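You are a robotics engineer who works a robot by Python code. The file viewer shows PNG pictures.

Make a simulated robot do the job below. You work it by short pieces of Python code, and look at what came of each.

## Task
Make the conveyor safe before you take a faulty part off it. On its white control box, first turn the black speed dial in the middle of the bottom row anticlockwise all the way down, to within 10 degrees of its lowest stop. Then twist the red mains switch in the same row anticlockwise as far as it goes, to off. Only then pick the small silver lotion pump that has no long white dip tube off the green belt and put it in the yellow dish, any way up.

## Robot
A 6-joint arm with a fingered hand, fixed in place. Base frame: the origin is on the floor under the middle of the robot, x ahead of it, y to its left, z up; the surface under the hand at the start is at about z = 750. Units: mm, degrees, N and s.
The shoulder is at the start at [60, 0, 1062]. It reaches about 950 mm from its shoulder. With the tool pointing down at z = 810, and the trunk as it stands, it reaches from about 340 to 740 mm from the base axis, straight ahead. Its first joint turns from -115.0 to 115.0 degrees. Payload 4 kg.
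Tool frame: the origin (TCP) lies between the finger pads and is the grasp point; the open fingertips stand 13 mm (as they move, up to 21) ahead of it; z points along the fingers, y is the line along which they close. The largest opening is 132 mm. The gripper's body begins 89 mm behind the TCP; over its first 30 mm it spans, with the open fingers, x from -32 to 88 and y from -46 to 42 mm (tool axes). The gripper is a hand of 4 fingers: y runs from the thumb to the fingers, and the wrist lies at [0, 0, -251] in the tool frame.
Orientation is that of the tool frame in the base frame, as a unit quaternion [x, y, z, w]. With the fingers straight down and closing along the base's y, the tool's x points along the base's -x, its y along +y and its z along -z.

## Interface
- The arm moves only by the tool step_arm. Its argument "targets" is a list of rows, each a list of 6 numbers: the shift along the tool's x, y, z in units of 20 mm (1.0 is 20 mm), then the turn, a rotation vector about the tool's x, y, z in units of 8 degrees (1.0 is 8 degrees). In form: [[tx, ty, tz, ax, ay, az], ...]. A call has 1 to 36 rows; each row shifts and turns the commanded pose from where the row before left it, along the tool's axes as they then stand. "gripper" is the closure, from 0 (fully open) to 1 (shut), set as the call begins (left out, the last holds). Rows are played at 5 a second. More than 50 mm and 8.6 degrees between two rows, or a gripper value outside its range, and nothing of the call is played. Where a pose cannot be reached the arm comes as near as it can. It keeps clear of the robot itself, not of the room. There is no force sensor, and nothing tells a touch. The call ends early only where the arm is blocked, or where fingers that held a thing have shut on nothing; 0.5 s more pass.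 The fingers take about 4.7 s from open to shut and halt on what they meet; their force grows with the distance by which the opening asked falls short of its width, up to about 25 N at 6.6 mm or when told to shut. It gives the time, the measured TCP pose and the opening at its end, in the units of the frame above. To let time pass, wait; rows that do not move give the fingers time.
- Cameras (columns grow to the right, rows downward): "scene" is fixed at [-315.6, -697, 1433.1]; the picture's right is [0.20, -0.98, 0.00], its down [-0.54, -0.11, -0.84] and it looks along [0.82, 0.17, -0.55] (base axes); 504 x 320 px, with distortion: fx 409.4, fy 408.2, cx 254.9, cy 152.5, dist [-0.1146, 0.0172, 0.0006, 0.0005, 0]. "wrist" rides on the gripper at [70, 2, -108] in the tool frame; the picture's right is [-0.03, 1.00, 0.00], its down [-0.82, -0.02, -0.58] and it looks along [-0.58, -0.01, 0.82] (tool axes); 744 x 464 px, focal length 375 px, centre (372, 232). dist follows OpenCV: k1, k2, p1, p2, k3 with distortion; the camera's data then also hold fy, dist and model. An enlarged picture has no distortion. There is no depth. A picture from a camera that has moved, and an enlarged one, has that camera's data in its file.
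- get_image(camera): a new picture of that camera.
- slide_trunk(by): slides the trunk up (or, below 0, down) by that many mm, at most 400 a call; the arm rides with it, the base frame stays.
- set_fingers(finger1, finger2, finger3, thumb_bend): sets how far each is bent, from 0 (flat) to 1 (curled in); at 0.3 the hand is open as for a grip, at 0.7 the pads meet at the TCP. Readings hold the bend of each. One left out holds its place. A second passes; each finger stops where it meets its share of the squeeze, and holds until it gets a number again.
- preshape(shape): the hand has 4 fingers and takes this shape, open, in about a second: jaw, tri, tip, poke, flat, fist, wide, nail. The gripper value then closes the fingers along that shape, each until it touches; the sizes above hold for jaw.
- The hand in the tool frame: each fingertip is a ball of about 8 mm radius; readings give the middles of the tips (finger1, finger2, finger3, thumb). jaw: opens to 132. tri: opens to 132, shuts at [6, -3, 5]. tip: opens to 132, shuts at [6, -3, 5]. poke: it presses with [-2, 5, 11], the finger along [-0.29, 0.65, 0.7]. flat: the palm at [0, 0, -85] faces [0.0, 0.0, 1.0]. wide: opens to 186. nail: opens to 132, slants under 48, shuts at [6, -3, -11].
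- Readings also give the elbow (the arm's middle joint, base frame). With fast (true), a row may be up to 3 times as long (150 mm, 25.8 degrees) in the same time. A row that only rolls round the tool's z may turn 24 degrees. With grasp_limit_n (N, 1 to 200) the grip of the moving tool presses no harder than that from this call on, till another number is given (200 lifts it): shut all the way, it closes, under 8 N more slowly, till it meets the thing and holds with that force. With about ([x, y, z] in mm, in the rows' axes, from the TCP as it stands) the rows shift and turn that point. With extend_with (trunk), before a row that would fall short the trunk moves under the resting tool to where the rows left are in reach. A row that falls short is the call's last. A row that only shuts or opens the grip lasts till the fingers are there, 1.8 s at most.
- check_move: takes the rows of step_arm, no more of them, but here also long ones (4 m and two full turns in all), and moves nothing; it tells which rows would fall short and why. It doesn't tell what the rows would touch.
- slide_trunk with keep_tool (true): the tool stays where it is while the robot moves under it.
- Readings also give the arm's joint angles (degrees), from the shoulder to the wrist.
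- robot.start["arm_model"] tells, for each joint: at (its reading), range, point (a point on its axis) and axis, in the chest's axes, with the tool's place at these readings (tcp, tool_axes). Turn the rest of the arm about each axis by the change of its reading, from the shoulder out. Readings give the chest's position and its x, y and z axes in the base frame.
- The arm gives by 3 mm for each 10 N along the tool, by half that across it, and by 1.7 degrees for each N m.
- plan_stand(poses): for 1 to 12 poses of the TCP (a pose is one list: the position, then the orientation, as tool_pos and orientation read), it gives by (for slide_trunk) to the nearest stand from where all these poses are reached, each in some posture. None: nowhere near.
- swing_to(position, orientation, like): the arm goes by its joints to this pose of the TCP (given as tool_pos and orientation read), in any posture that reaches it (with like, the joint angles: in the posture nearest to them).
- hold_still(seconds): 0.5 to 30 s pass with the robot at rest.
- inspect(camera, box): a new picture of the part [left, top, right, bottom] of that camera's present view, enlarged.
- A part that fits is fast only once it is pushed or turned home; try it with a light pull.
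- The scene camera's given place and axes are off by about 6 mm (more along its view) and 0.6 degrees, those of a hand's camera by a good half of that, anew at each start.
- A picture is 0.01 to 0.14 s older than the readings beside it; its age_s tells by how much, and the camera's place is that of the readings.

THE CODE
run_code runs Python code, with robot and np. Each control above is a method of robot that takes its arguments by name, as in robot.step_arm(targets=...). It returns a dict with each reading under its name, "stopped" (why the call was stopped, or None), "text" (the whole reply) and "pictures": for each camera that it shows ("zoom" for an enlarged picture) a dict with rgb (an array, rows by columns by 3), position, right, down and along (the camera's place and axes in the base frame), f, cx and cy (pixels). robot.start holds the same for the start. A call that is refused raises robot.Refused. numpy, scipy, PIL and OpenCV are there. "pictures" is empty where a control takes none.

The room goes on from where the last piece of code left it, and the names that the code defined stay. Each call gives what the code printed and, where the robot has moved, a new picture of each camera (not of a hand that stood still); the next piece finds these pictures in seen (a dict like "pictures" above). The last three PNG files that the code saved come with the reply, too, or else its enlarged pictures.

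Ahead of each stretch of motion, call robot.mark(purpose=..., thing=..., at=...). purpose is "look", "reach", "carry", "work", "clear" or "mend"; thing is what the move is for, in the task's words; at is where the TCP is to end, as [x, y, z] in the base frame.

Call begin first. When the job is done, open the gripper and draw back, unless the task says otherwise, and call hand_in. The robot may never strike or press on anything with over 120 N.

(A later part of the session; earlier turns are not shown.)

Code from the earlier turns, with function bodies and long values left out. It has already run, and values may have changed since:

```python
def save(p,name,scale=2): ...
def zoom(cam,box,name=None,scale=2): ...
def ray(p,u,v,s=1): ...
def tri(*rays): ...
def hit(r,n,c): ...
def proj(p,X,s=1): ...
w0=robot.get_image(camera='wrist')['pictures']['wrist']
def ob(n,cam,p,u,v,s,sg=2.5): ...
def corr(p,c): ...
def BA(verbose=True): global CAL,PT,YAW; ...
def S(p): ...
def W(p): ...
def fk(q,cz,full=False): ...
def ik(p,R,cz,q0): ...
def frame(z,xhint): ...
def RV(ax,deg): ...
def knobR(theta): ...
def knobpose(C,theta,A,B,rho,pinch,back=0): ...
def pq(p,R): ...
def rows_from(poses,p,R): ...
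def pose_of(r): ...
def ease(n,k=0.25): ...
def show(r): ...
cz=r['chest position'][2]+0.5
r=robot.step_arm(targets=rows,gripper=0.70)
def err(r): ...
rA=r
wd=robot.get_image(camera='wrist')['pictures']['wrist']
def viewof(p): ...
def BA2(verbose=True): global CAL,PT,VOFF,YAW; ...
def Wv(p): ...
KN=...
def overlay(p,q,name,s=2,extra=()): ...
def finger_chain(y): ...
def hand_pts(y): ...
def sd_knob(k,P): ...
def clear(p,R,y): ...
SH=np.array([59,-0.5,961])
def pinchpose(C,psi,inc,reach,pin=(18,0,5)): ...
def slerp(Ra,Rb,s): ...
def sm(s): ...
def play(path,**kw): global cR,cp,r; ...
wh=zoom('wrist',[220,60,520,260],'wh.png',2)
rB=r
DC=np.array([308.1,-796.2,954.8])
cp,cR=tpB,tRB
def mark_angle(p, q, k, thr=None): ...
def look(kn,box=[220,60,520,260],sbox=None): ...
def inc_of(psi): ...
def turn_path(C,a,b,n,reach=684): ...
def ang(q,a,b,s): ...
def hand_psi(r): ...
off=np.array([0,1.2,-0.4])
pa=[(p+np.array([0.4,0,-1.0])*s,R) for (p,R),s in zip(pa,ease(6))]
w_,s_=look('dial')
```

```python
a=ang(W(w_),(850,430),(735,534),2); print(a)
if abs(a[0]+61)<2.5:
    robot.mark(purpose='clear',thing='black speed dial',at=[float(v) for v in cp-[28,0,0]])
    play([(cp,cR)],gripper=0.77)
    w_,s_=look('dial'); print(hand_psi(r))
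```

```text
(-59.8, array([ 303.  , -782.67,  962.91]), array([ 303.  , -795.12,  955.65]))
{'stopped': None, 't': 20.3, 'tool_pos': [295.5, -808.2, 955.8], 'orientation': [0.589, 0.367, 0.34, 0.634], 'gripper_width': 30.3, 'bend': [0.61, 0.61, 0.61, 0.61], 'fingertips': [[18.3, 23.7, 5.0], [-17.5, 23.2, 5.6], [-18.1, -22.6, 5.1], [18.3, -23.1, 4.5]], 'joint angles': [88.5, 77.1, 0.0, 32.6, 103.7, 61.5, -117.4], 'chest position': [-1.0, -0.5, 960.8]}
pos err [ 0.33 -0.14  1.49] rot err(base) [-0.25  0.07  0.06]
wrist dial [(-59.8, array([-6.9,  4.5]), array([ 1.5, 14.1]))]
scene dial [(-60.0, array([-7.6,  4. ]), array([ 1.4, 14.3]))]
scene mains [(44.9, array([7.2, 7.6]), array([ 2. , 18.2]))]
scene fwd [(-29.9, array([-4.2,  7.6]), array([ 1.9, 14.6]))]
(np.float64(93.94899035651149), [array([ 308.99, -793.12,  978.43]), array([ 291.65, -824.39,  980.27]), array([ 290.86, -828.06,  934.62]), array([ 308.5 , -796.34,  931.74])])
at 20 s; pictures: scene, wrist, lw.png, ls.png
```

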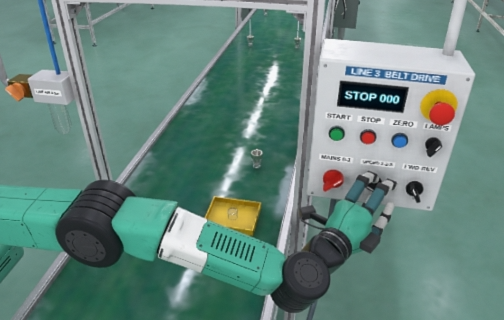

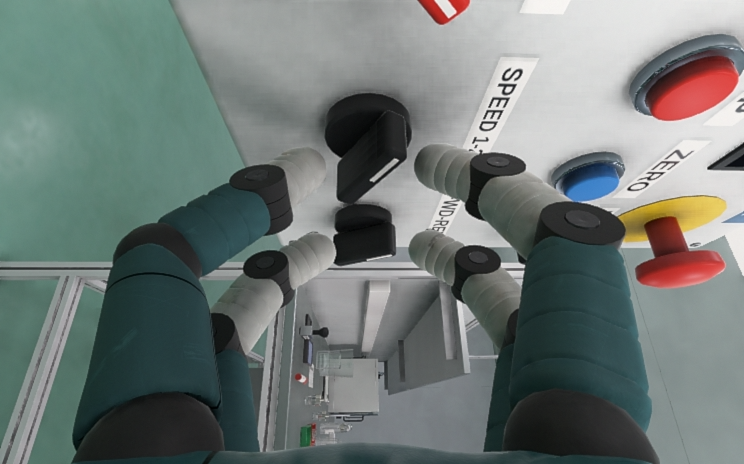

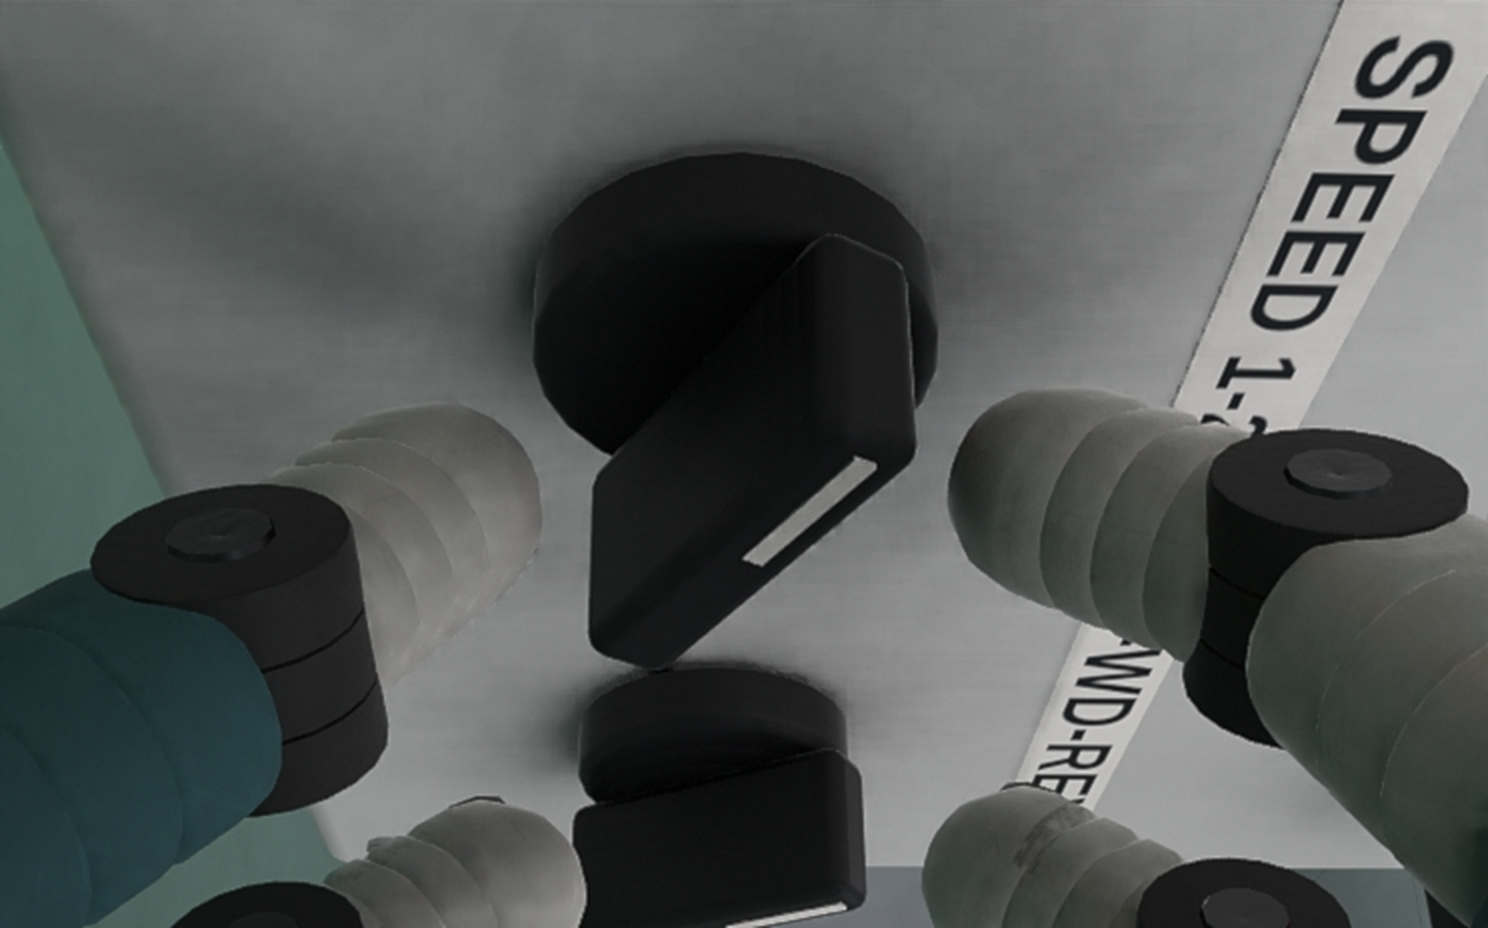

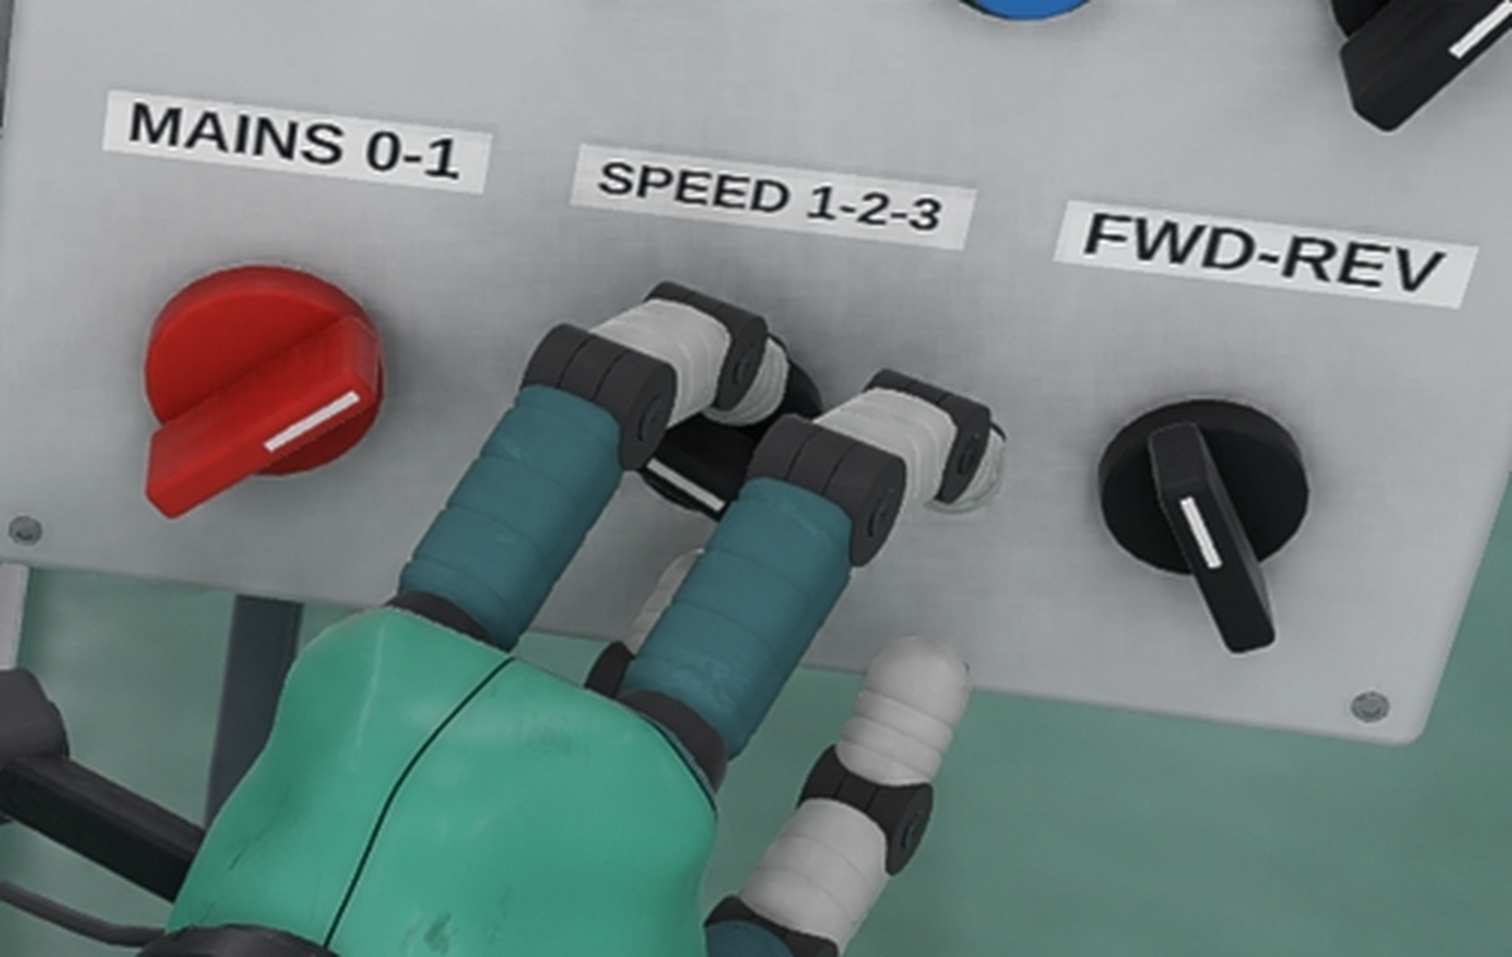

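```python
KN['dial']['th']=-60
MID=np.array([0,0,5.]); MC=np.array([309.5,-720.7,954.7]); TL=8.5
def mainspose(th,C=None,back=0):
    C=MC if C is None else C
    R=frame([np.cos(np.radians(TL)),-np.sin(np.radians(TL)),0],[0,0,1])@RV([0,0,1],th)
    return C-[back,0,0]-R@MID,R
tp,tR=mainspose(45,back=20)
c0=cp+cR@MID; c1=tp+tR@MID; path=[]; n=28
for i in range(1,n+1):
    t=i/n
    u=float(np.interp(np.clip((t-0.13)/0.87,0,1),np.linspace(0,1,101),np.r_[0,ease(100,.2)]))
    c=c0+(c1-c0)*u
    c[0]=c0[0]+(274-c0[0])*sm(t/0.25)+(c1[0]-274)*sm((t-0.6)/0.4)
    R=slerp(cR,tR,u); path.append((c-R@MID,R))
rows=rows_from(path,cp,cR); A_=np.array(rows)
print('max step',np.linalg.norm(A_[:,:3],axis=1).max()*20,np.linalg.norm(A_[:,3:],axis=1).max()*8)
q=r['joint angles']
for p,R in path:
    q,e=ik(p,R,cz,q); w=p-251*R[:,2]; print(p.round(0),w.round(0),np.linalg.norm(w-SH).round(0),q.round(0),clear(p,R,23))
print(robot.check_move(targets=rows)['text'])
```

```text
max step 5.427839276130423 7.163382185675568
[ 294. -808.  954.] [  76. -683.  946.] 683.0 [  89.   77.    0.   33.  104.   62. -118.] {'dial blade': (5.1, 'f1'), 'dial disc': (8.0, 'f1'), 'panel': 15.5}
[ 290. -808.  954.] [  73. -683.  946.] 683.0 [  89.   77.    0.   33.  104.   62. -118.] {'dial blade': (5.1, 'f1'), 'dial disc': (11.4, 'f1'), 'panel': 19.2}
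[ 285. -808.  954.] [  68. -683.  946.] 683.0 [  89.   77.    0.   33.  104.   62. -117.] {'dial blade': (5.9, 'f1'), 'panel': 24.1}
[ 280. -808.  954.] [  62. -683.  946.] 682.0 [  90.   77.    0.   33.  103.   63. -117.] {'dial blade': (8.6, 'f1'), 'panel': 29.6}
[ 275. -807.  954.] [  57. -682.  947.] 682.0 [  90.   76.    0.   34.  103.   63. -116.] {'dial blade': (12.4, 'f1'), 'panel': 34.4}
[ 271. -805.  954.] [  53. -681.  949.] 681.0 [  91.   76.    0.   35.  102.   63. -113.] {'panel': 37.7}
[ 270. -803.  954.] [  51. -680.  953.] 679.0 [  91.   75.    0.   36.  102.   64. -109.] {'panel': 38.7}
[ 270. -799.  955.] [  50. -678.  957.] 677.0 [  91.   74.    0.   38.  100.   64. -104.] {'panel': 38.2}
[ 270. -795.  955.] [  48. -676.  962.] 676.0 [ 91.  73.   0.  39.  99.  64. -96.] {'panel': 37.7}
[ 270. -790.  955.] [  47. -675.  967.] 675.0 [ 91.  72.   0.  39.  97.  65. -89.] {'panel': 37.4}
[ 270. -786.  955.] [  45. -675.  972.] 675.0 [ 91.  72.   0.  40.  96.  65. -81.] {'panel': 37.2}
[ 269. -781.  955.] [  43. -675.  975.] 675.0 [ 91.  72.   0.  39.  94.  66. -73.] {'panel': 37.1}
[ 269. -777.  955.] [  41. -676.  978.] 676.0 [ 92.  72.   0.  39.  93.  67. -65.] {'panel': 37.2}
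[ 269. -772.  955.] [  39. -677.  981.] 677.0 [ 92.  72.   0.  38.  91.  69. -56.] {'panel': 37.4}
[ 269. -768.  955.] [  37. -678.  982.] 678.0 [ 92.  72.   0.  37.  90.  70. -48.] {'mains blade': (12.3, 'th'), 'panel': 37.8}
[ 269. -763.  955.] [  34. -679.  983.] 680.0 [ 92.  73.   0.  36.  89.  71. -40.] {'mains blade': (11.2, 'th'), 'panel': 38.3}
[ 269. -759.  955.] [  32. -681.  983.] 681.0 [ 92.  73.   0.  35.  89.  73. -32.] {'mains blade': (11.5, 'th'), 'panel': 38.9}
[ 270. -754.  955.] [  31. -682.  983.] 682.0 [ 92.  74.   0.  33.  88.  75. -25.] {'mains blade': (11.8, 'th'), 'panel': 39.2}
[ 271. -750.  955.] [  30. -683.  981.] 684.0 [ 93.  74.   0.  32.  88.  76. -17.] {'mains blade': (11.8, 'th'), 'panel': 39.1}
[ 272. -745.  955.] [  30. -684.  979.] 685.0 [ 93.  75.   0.  31.  88.  77. -10.] {'mains blade': (12.1, 'th'), 'panel': 38.5}
[ 274. -741.  955.] [  30. -685.  976.] 685.0 [93. 76.  0. 30. 88. 79. -3.] {'mains blade': (11.5, 'f3'), 'panel': 37.8}
[ 276. -736.  955.] [  31. -686.  972.] 686.0 [92. 76.  0. 30. 89. 80.  4.] {'mains blade': (9.3, 'f3'), 'panel': 36.7}
[ 278. -732.  955.] [  32. -686.  968.] 686.0 [92. 76.  0. 30. 89. 81. 11.] {'mains blade': (7.6, 'f3'), 'panel': 34.6}
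[ 280. -727.  955.] [  33. -685.  964.] 685.0 [92. 76.  0. 31. 90. 82. 16.] {'mains blade': (8.2, 'f3'), 'panel': 32.8}
[ 282. -724.  955.] [  34. -684.  960.] 684.0 [92. 76.  0. 31. 91. 83. 21.] {'mains blade': (9.9, 'f3'), 'panel': 31.2}
[ 283. -722.  955.] [  35. -684.  957.] 683.0 [92. 76.  0. 32. 92. 84. 23.] {'mains blade': (11.5, 'f3'), 'panel': 29.9}
[ 284. -720.  955.] [  36. -683.  955.] 683.0 [92. 76.  0. 33. 92. 84. 25.] {'mains blade': (12.5, 'f3'), 'panel': 29.1}
[ 285. -720.  955.] [  36. -683.  955.] 683.0 [92. 76.  0. 33. 92. 84. 26.] {'mains blade': (12.9, 'f3'), 'panel': 28.8}
every row is in reach
fingertips at the last pose, as now bent (base frame): [[285.0, -749.0, 952.0], [289.0, -724.0, 926.0], [294.0, -691.0, 958.0], [290.0, -717.0, 985.0]]
at 20 s; pictures: scene, wrist
```

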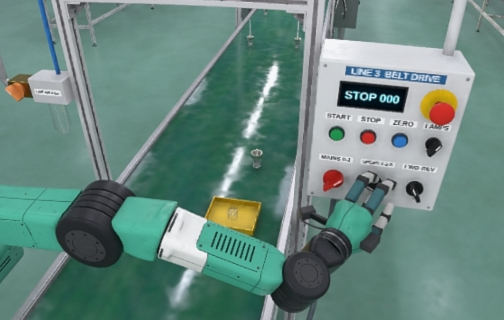

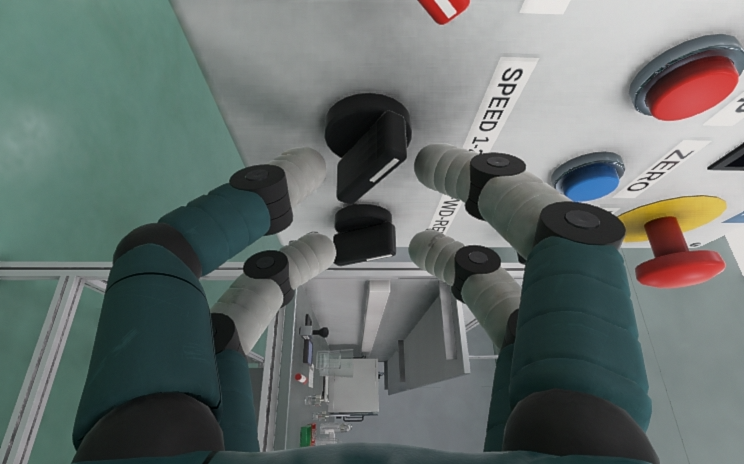

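```python
robot.mark(purpose='reach',thing='red mains switch',at=[float(v) for v in mainspose(45)[0]])
play(path)
w_,s_=look('mains',box=[200,70,540,282]); print(hand_psi(r))
overlay(w_,W(w_),'lw.png',extra=hand_psi(r)[1])
```

```text
{'stopped': None, 't': 26.2, 'tool_pos': [284.2, -719.3, 954.5], 'orientation': [0.633, -0.316, 0.672, -0.219], 'gripper_width': 30.8, 'bend': [0.61, 0.61, 0.61, 0.6], 'fingertips': [[18.3, 23.7, 5.0], [-17.5, 23.2, 5.6], [-18.1, -22.6, 5.1], [18.3, -23.1, 4.5]], 'joint angles': [92.0, 76.1, 0.0, 33.3, 92.1, 83.9, 25.1], 'chest position': [-1.0, -0.3, 960.8]}
pos err [-0.35  0.66 -0.2 ] rot err(base) [-0.41  0.12  0.02]
wrist mains [(45.2, array([6.2, 6.5]), array([ 1.7, 18. ]))]
scene dial [(-59.9, array([-7.9,  4.1]), array([ 2. , 14.5]))]
scene mains [(44.9, array([7.4, 7.7]), array([ 1.8, 17.9]))]
scene fwd [(-29.9, array([-4.2,  7.6]), array([ 1.9, 14.6]))]
(np.float64(-44.83467947946914), [array([ 284.76, -749.44,  950.89]), array([ 289.08, -724.32,  925.75]), array([ 293.49, -691.57,  957.47]), array([ 289.21, -716.4 ,  983.74])])
at 26 s; pictures: scene, wrist, ls.png, lw.png
```

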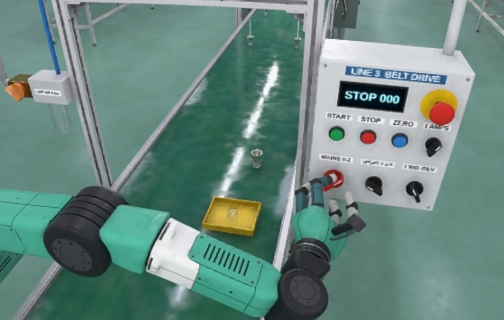

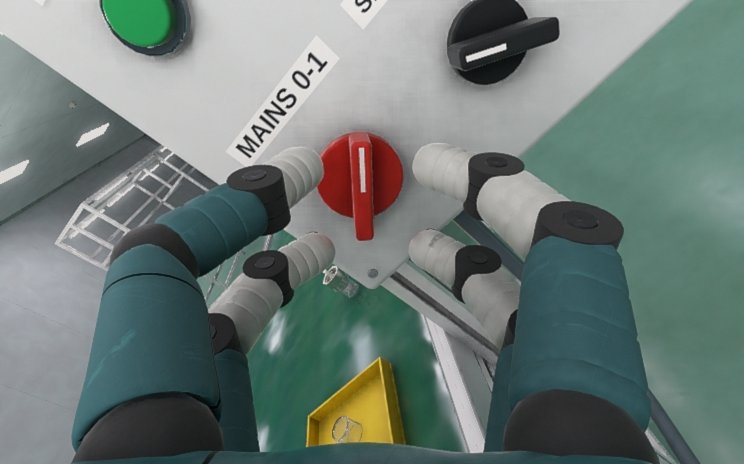

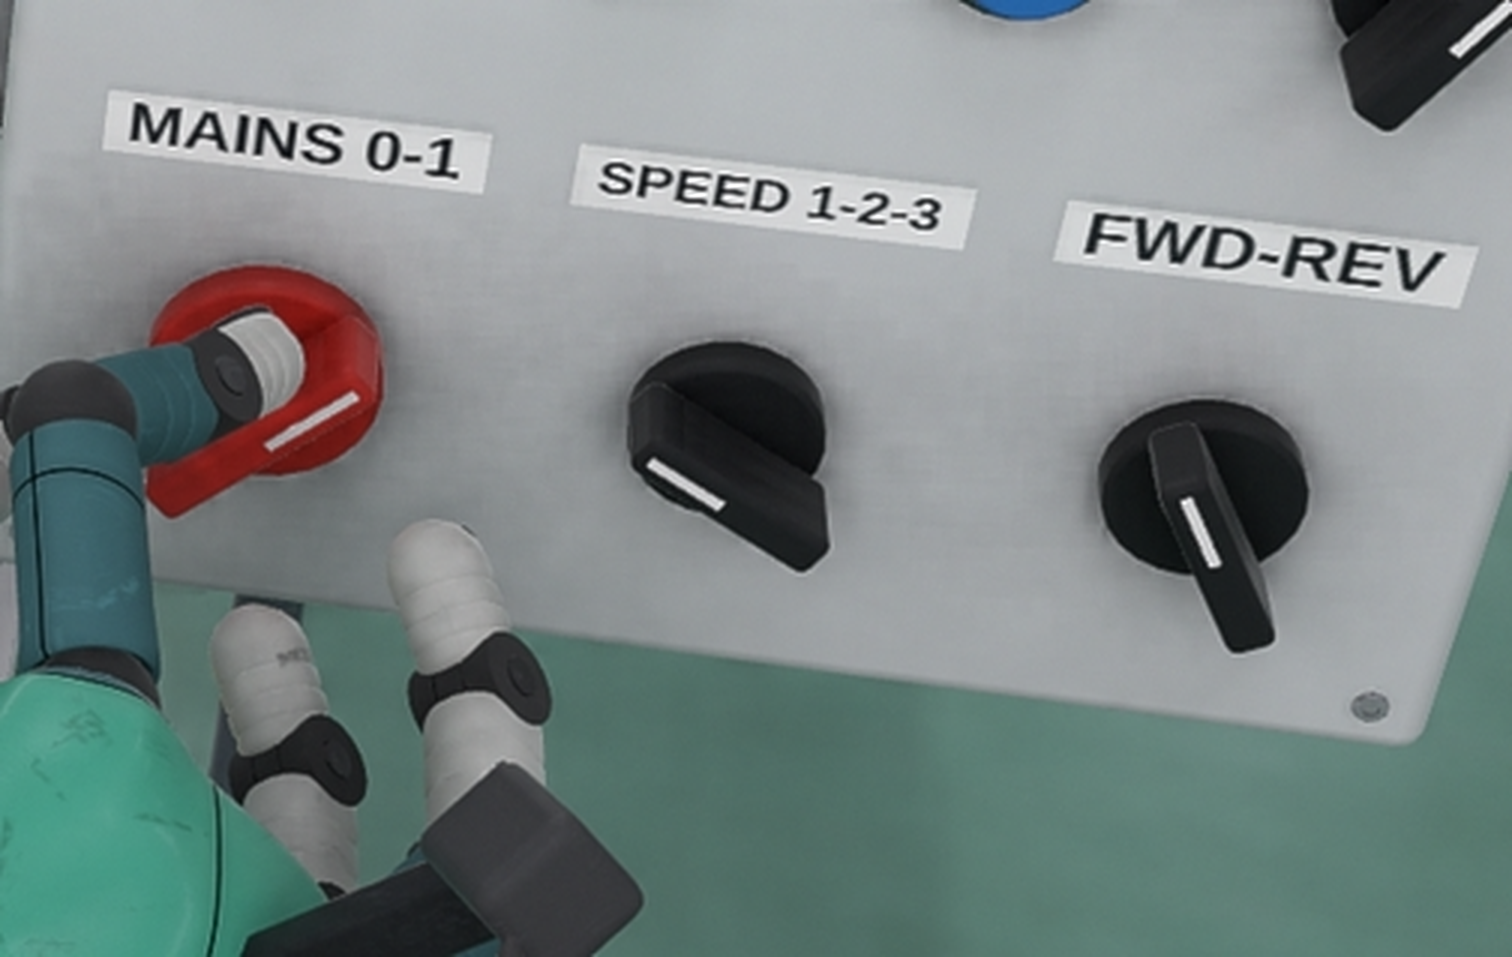

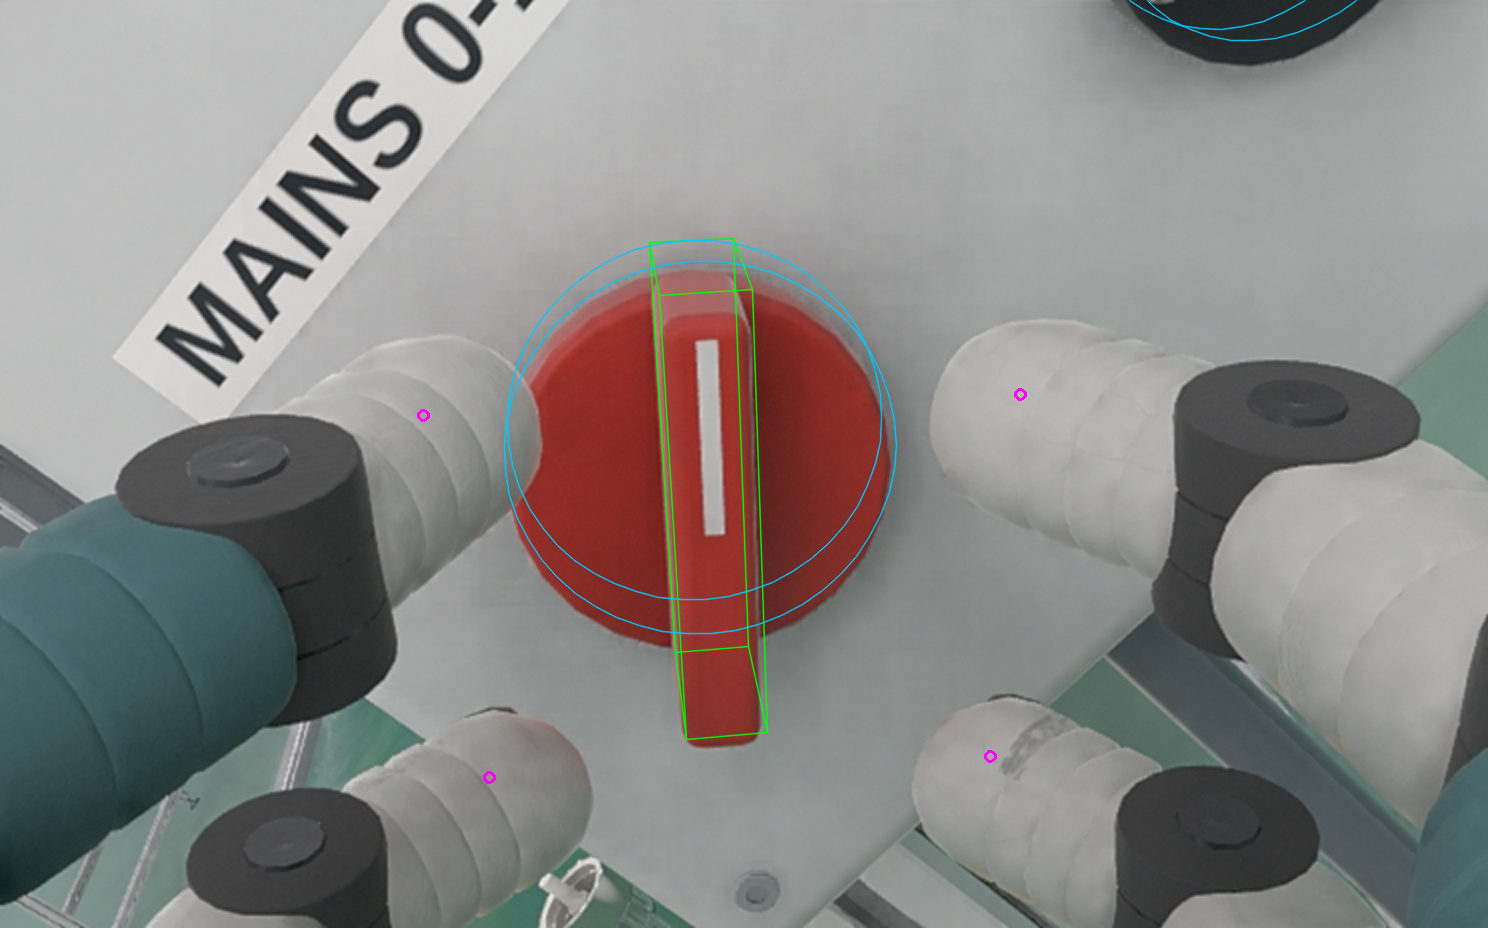

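```python
rC=r; wp1=zoom('wrist',[310,255,380,305]); wp2=zoom('wrist',[290,350,430,450])
for pic,rr in ((w0,robot.start),(wd,rA),(wh,rB),(w_,rC)):
    p,R=pose_of(rr); print(R.T@(pic['position']-p),(R.T@pic['along']*100),(R.T@pic['right']*100))
MC=np.array([309.0,-721.0,954.8])
tp,tR=mainspose(45)
play([(cp+(tp-cp)*s,tR) for s in ease(6,.35)])
robot.mark(purpose='work',thing='red mains switch',at=[float(v) for v in tp])
play([(cp,cR)],gripper=1.0)
w_,s_=look('mains',box=[200,70,540,282]); print(hand_psi(r))
```

```text
[  69.58    0.84 -108.64] [-57.49  -1.63  81.81] [-2.67 99.96  0.12]
[  71.09    1.04 -108.3 ] [-57.83  -1.36  81.57] [-2.66 99.96 -0.22]
[  69.82    2.03 -108.49] [-57.71  -1.5   81.65] [-2.71 99.96 -0.09]
[  68.      3.05 -108.27] [-57.68  -1.5   81.68] [-2.61 99.97 -0.01]
{'stopped': None, 't': 27.7, 'tool_pos': [304.0, -719.8, 955.1], 'orientation': [0.633, -0.316, 0.672, -0.219], 'gripper_width': 30.8, 'bend': [0.61, 0.61, 0.61, 0.6], 'fingertips': [[18.3, 23.7, 5.0], [-17.5, 23.2, 5.6], [-18.1, -22.6, 5.1], [18.3, -23.1, 4.5]], 'joint angles': [90.4, 75.8, 0.0, 33.9, 92.7, 82.4, 24.7], 'chest position': [-1.0, -0.5, 960.8]}
pos err [-0.05  0.46  0.3 ] rot err(base) [-0.41  0.12  0.02]
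{'stopped': None, 't': 29.5, 'tool_pos': [305.0, -720.1, 954.7], 'orientation': [0.634, -0.316, 0.672, -0.219], 'gripper_width': 3.4, 'bend': [0.7, 0.7, 0.7, 0.69], 'fingertips': [[18.2, 9.1, 5.4], [-18.0, 8.0, 4.7], [-18.2, -8.9, 4.9], [19.4, -8.4, 4.3]], 'joint angles': [90.4, 75.9, 0.0, 33.6, 92.6, 82.4, 24.9], 'chest position': [-0.9, -0.5, 960.8]}
pos err [ 0.95  0.16 -0.1 ] rot err(base) [-0.43  0.2   0.06]
wrist mains [(45.0, array([7.9, 8.5]), array([ 1.6, 17.9]))]
scene dial [(-59.9, array([-7.8,  4.1]), array([ 2. , 14.5]))]
scene mains [(45.1, array([7.3, 7.6]), array([ 1.5, 18.1]))]
scene fwd [(-29.9, array([-4.2,  7.6]), array([ 1.9, 14.6]))]
(np.float64(-48.395209228249556), [array([ 307.53, -739.94,  961.28]), array([ 310.62, -713.93,  936.25]), array([ 312.64, -701.91,  947.96]), array([ 308.18, -728.28,  974.41])])
at 30 s; pictures: scene, wrist, lw.png, ls.png
```

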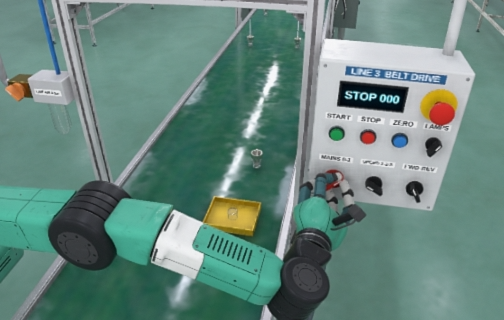

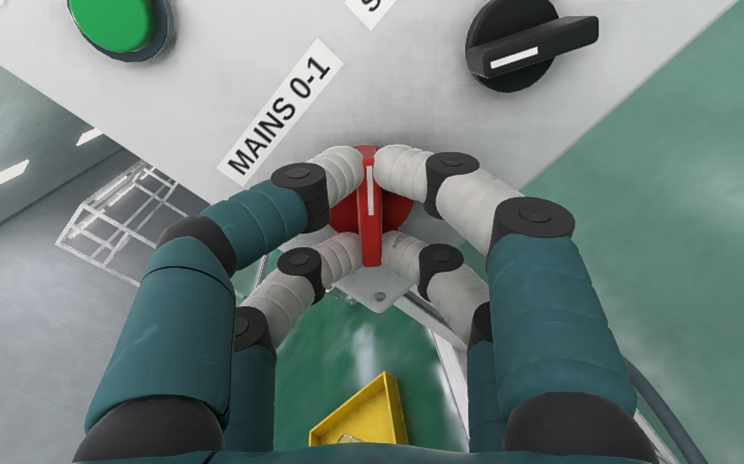

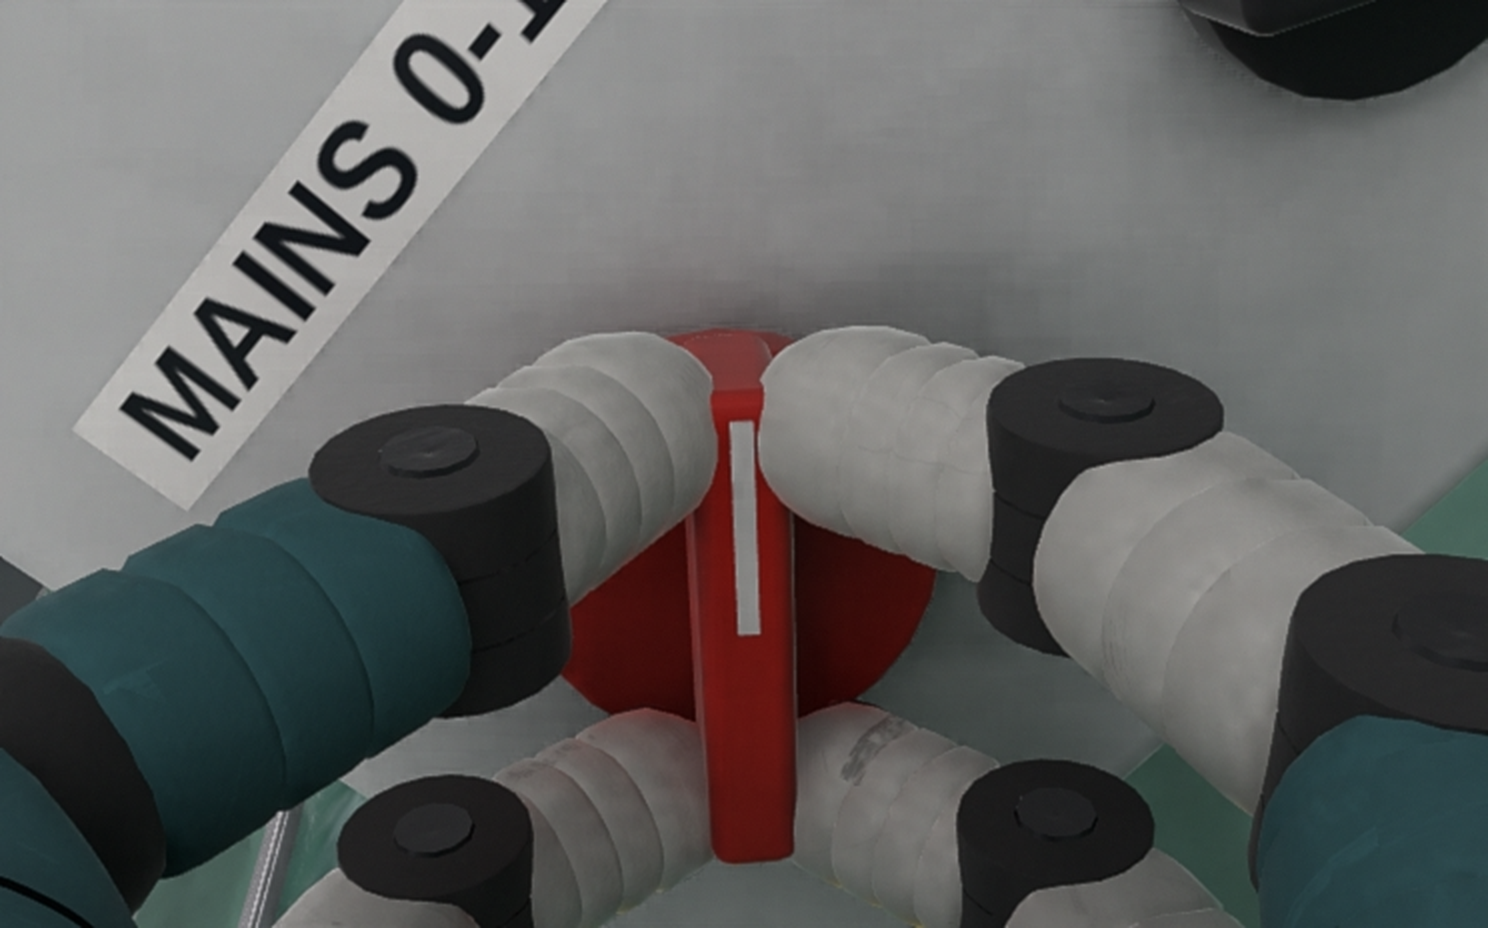

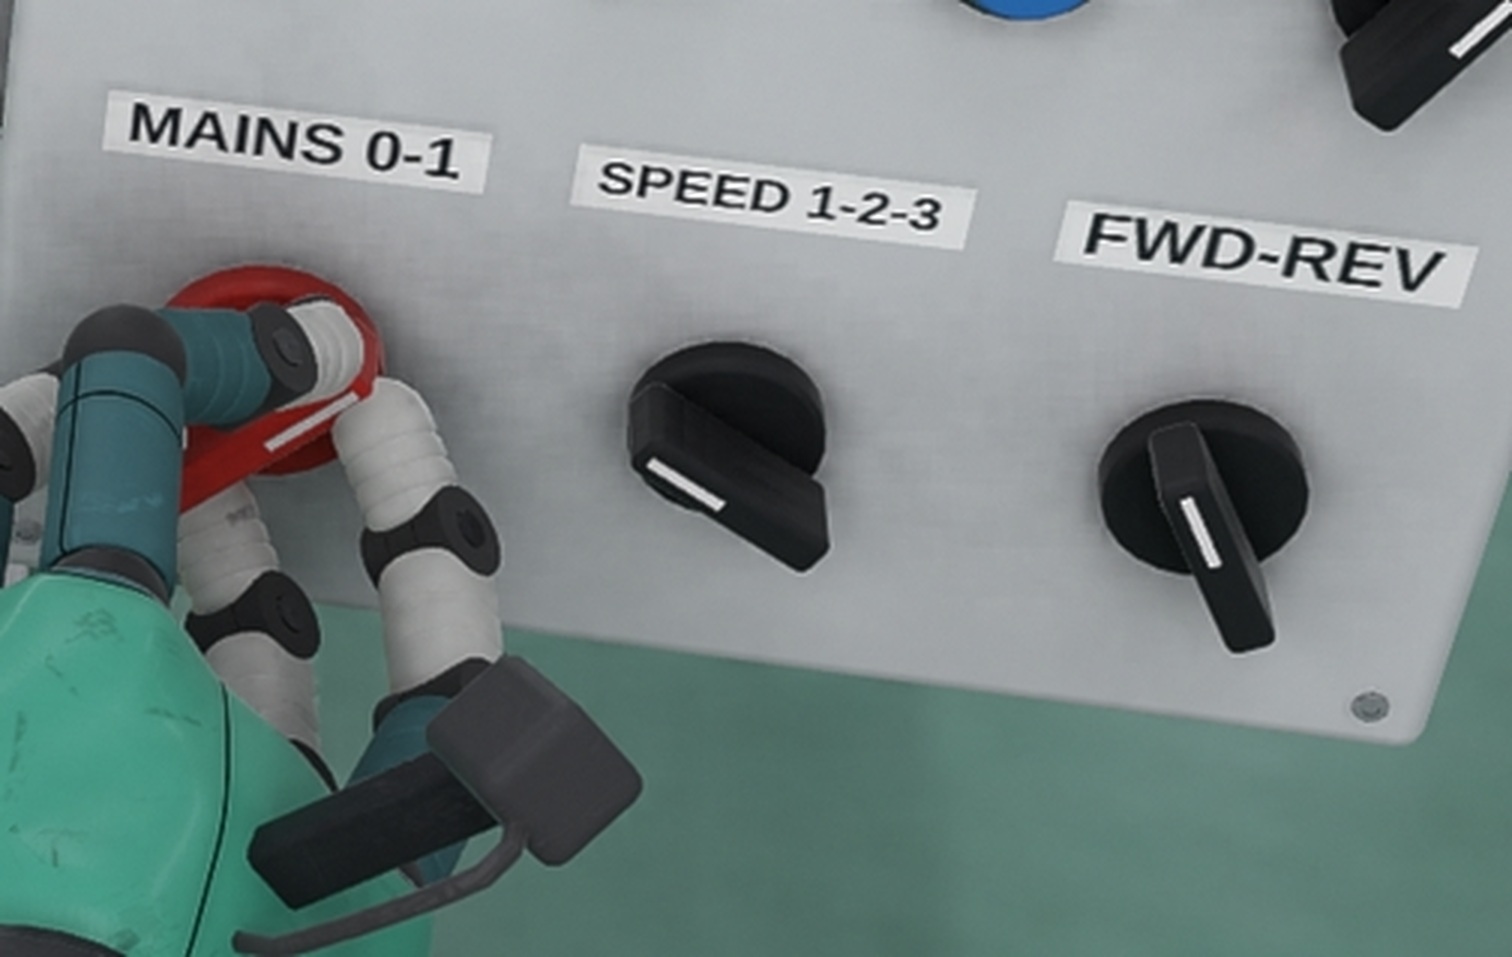

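```python
play([mainspose(45-90*s) for s in ease(18,.2)])
w_,s_=look('mains',box=[200,70,540,282]); print(hand_psi(r))
```

```text
{'stopped': None, 't': 33.6, 'tool_pos': [304.7, -718.4, 954.2], 'orientation': [0.662, 0.225, 0.641, 0.317], 'gripper_width': 4.1, 'bend': [0.7, 0.69, 0.69, 0.68], 'fingertips': [[18.1, 10.1, 4.1], [-18.5, 9.4, 7.3], [-18.4, -8.7, 6.3], [17.9, -7.3, 3.3]], 'joint angles': [90.4, 77.6, 0.0, 30.8, 93.5, 83.7, -64.0], 'chest position': [0.1, -0.7, 962.4]}
pos err [ 0.65  1.86 -0.6 ] rot err(base) [-0.27 -1.26  0.96]
wrist mains [(-43.7, array([-7.8,  8.4]), array([ 1.6, 18. ]))]
scene dial [(-59.9, array([-7.8,  4.1]), array([ 2. , 14.5]))]
scene mains [(-43.6, array([-8.3,  7.7]), array([ 1.6, 17.9]))]
scene fwd [(-29.9, array([-4.2,  7.6]), array([ 2. , 14.6]))]
(np.float64(45.86579538265696), [array([ 309.07, -713.24,  974.22]), array([ 309.49, -738.94,  947.96]), array([ 310.47, -726.11,  935.19]), array([ 310.14, -701.13,  961.74])])
at 34 s; pictures: scene, wrist, lw.png, ls.png
```

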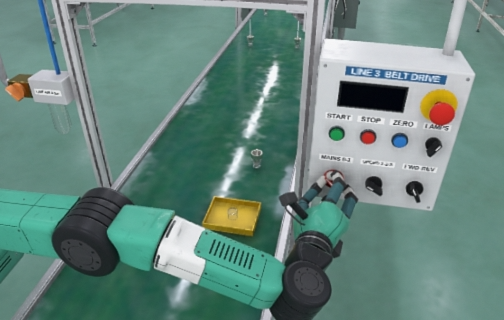

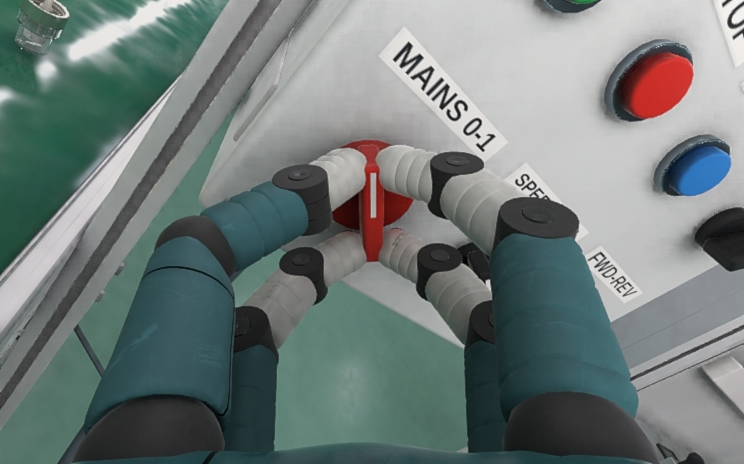

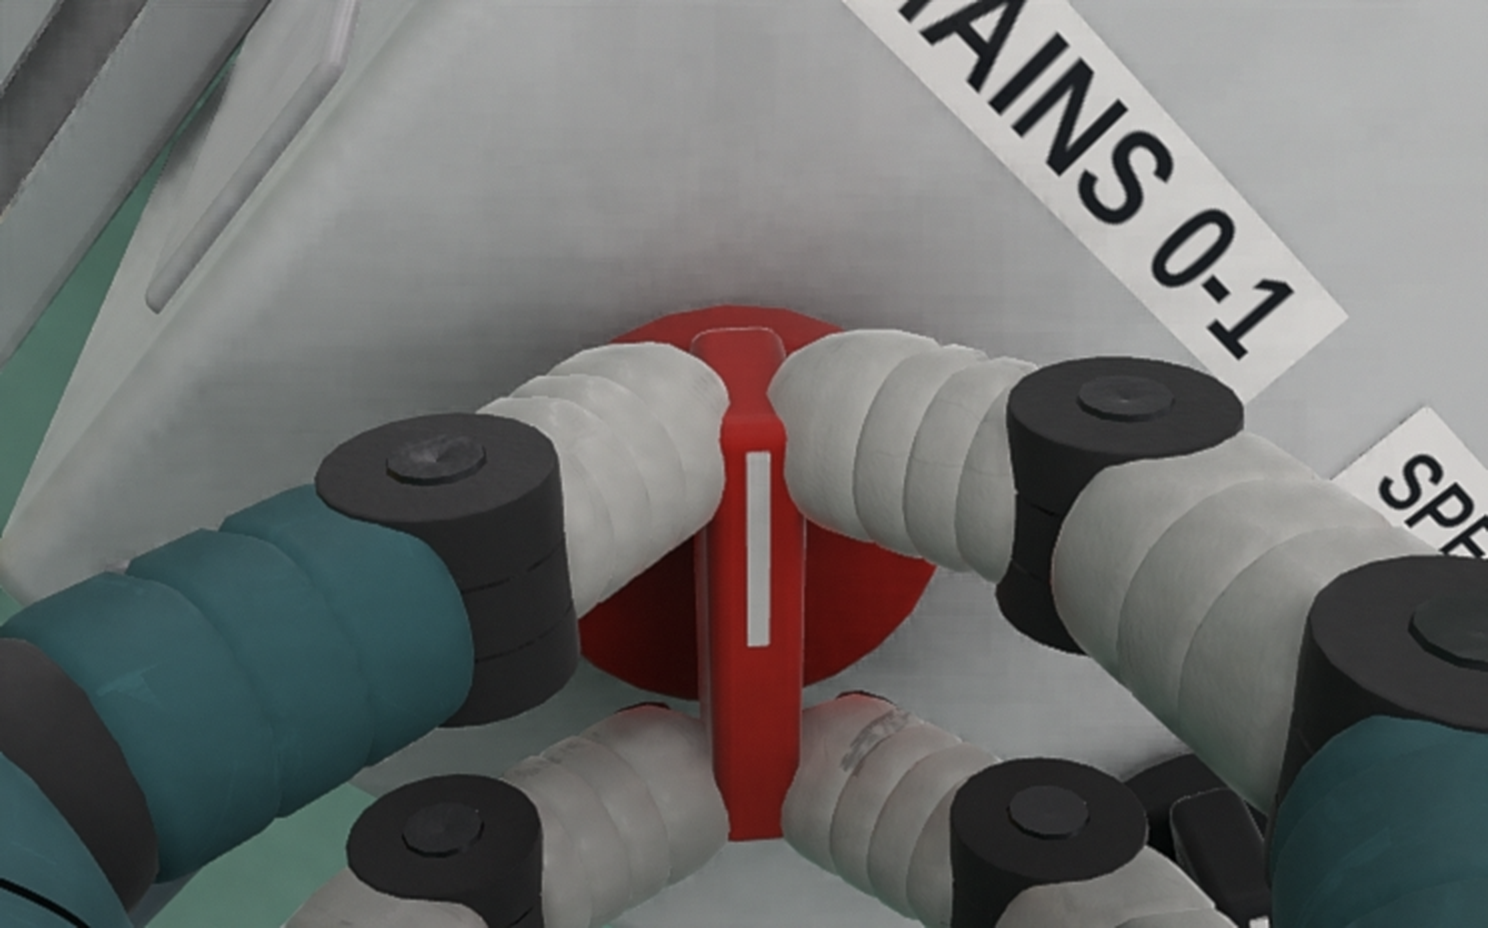

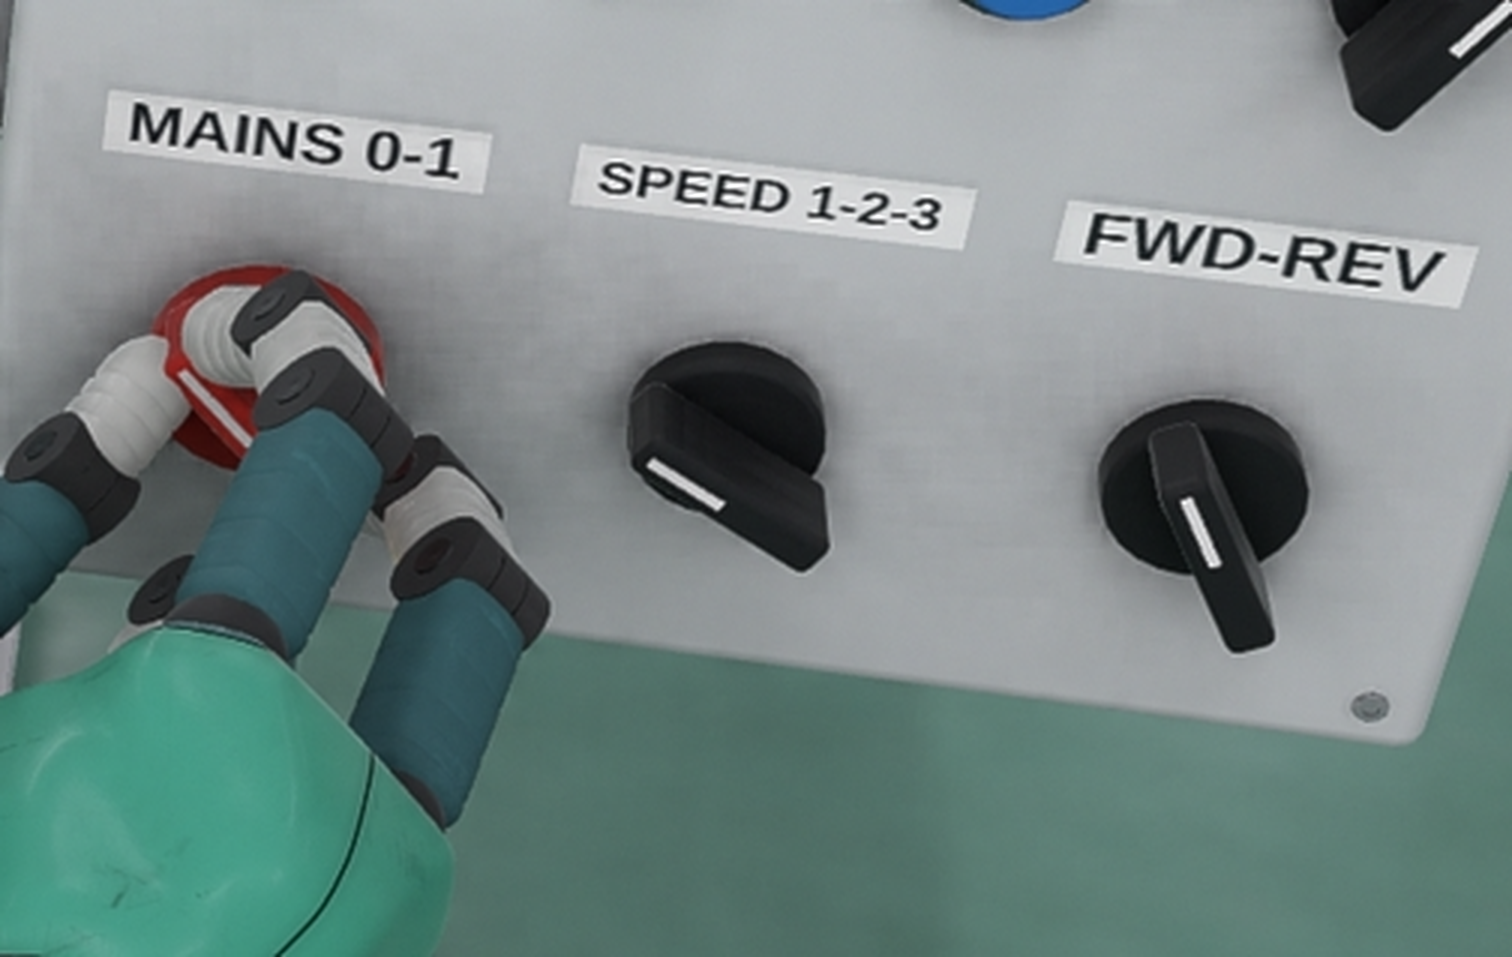

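```python
play([mainspose(-45-7*s) for s in ease(3,.2)])
w_,s_=look('mains',box=[200,70,540,282]); print(hand_psi(r))
```

```text
{'stopped': None, 't': 34.8, 'tool_pos': [304.8, -718.4, 954.1], 'orientation': [0.651, 0.261, 0.62, 0.353], 'gripper_width': 3.6, 'bend': [0.69, 0.7, 0.68, 0.69], 'fingertips': [[18.1, 11.4, 4.6], [-18.4, 6.8, 6.0], [-18.2, -10.1, 6.1], [19.8, -5.9, 2.9]], 'joint angles': [90.4, 77.0, 0.0, 32.0, 93.4, 83.4, -70.7], 'chest position': [-0.0, -0.8, 962.4]}
pos err [ 0.75  1.86 -0.7 ] rot err(base) [ 0.35 -1.04  0.7 ]
wrist mains [(-45.2, array([-7.1,  7.7]), array([ 1.6, 18.3]))]
scene dial [(-59.8, array([-7.8,  4.1]), array([ 2. , 14.5]))]
scene mains []
scene fwd [(-29.9, array([-4.2,  7.6]), array([ 2. , 14.6]))]
(np.float64(45.74055347957162), [array([ 309.98, -711.97,  974.36]), array([ 308.32, -737.69,  948.07]), array([ 310.09, -727.16,  934.97]), array([ 310.15, -699.79,  961.86])])
at 35 s; pictures: scene, wrist, lw.png, ls.png
```

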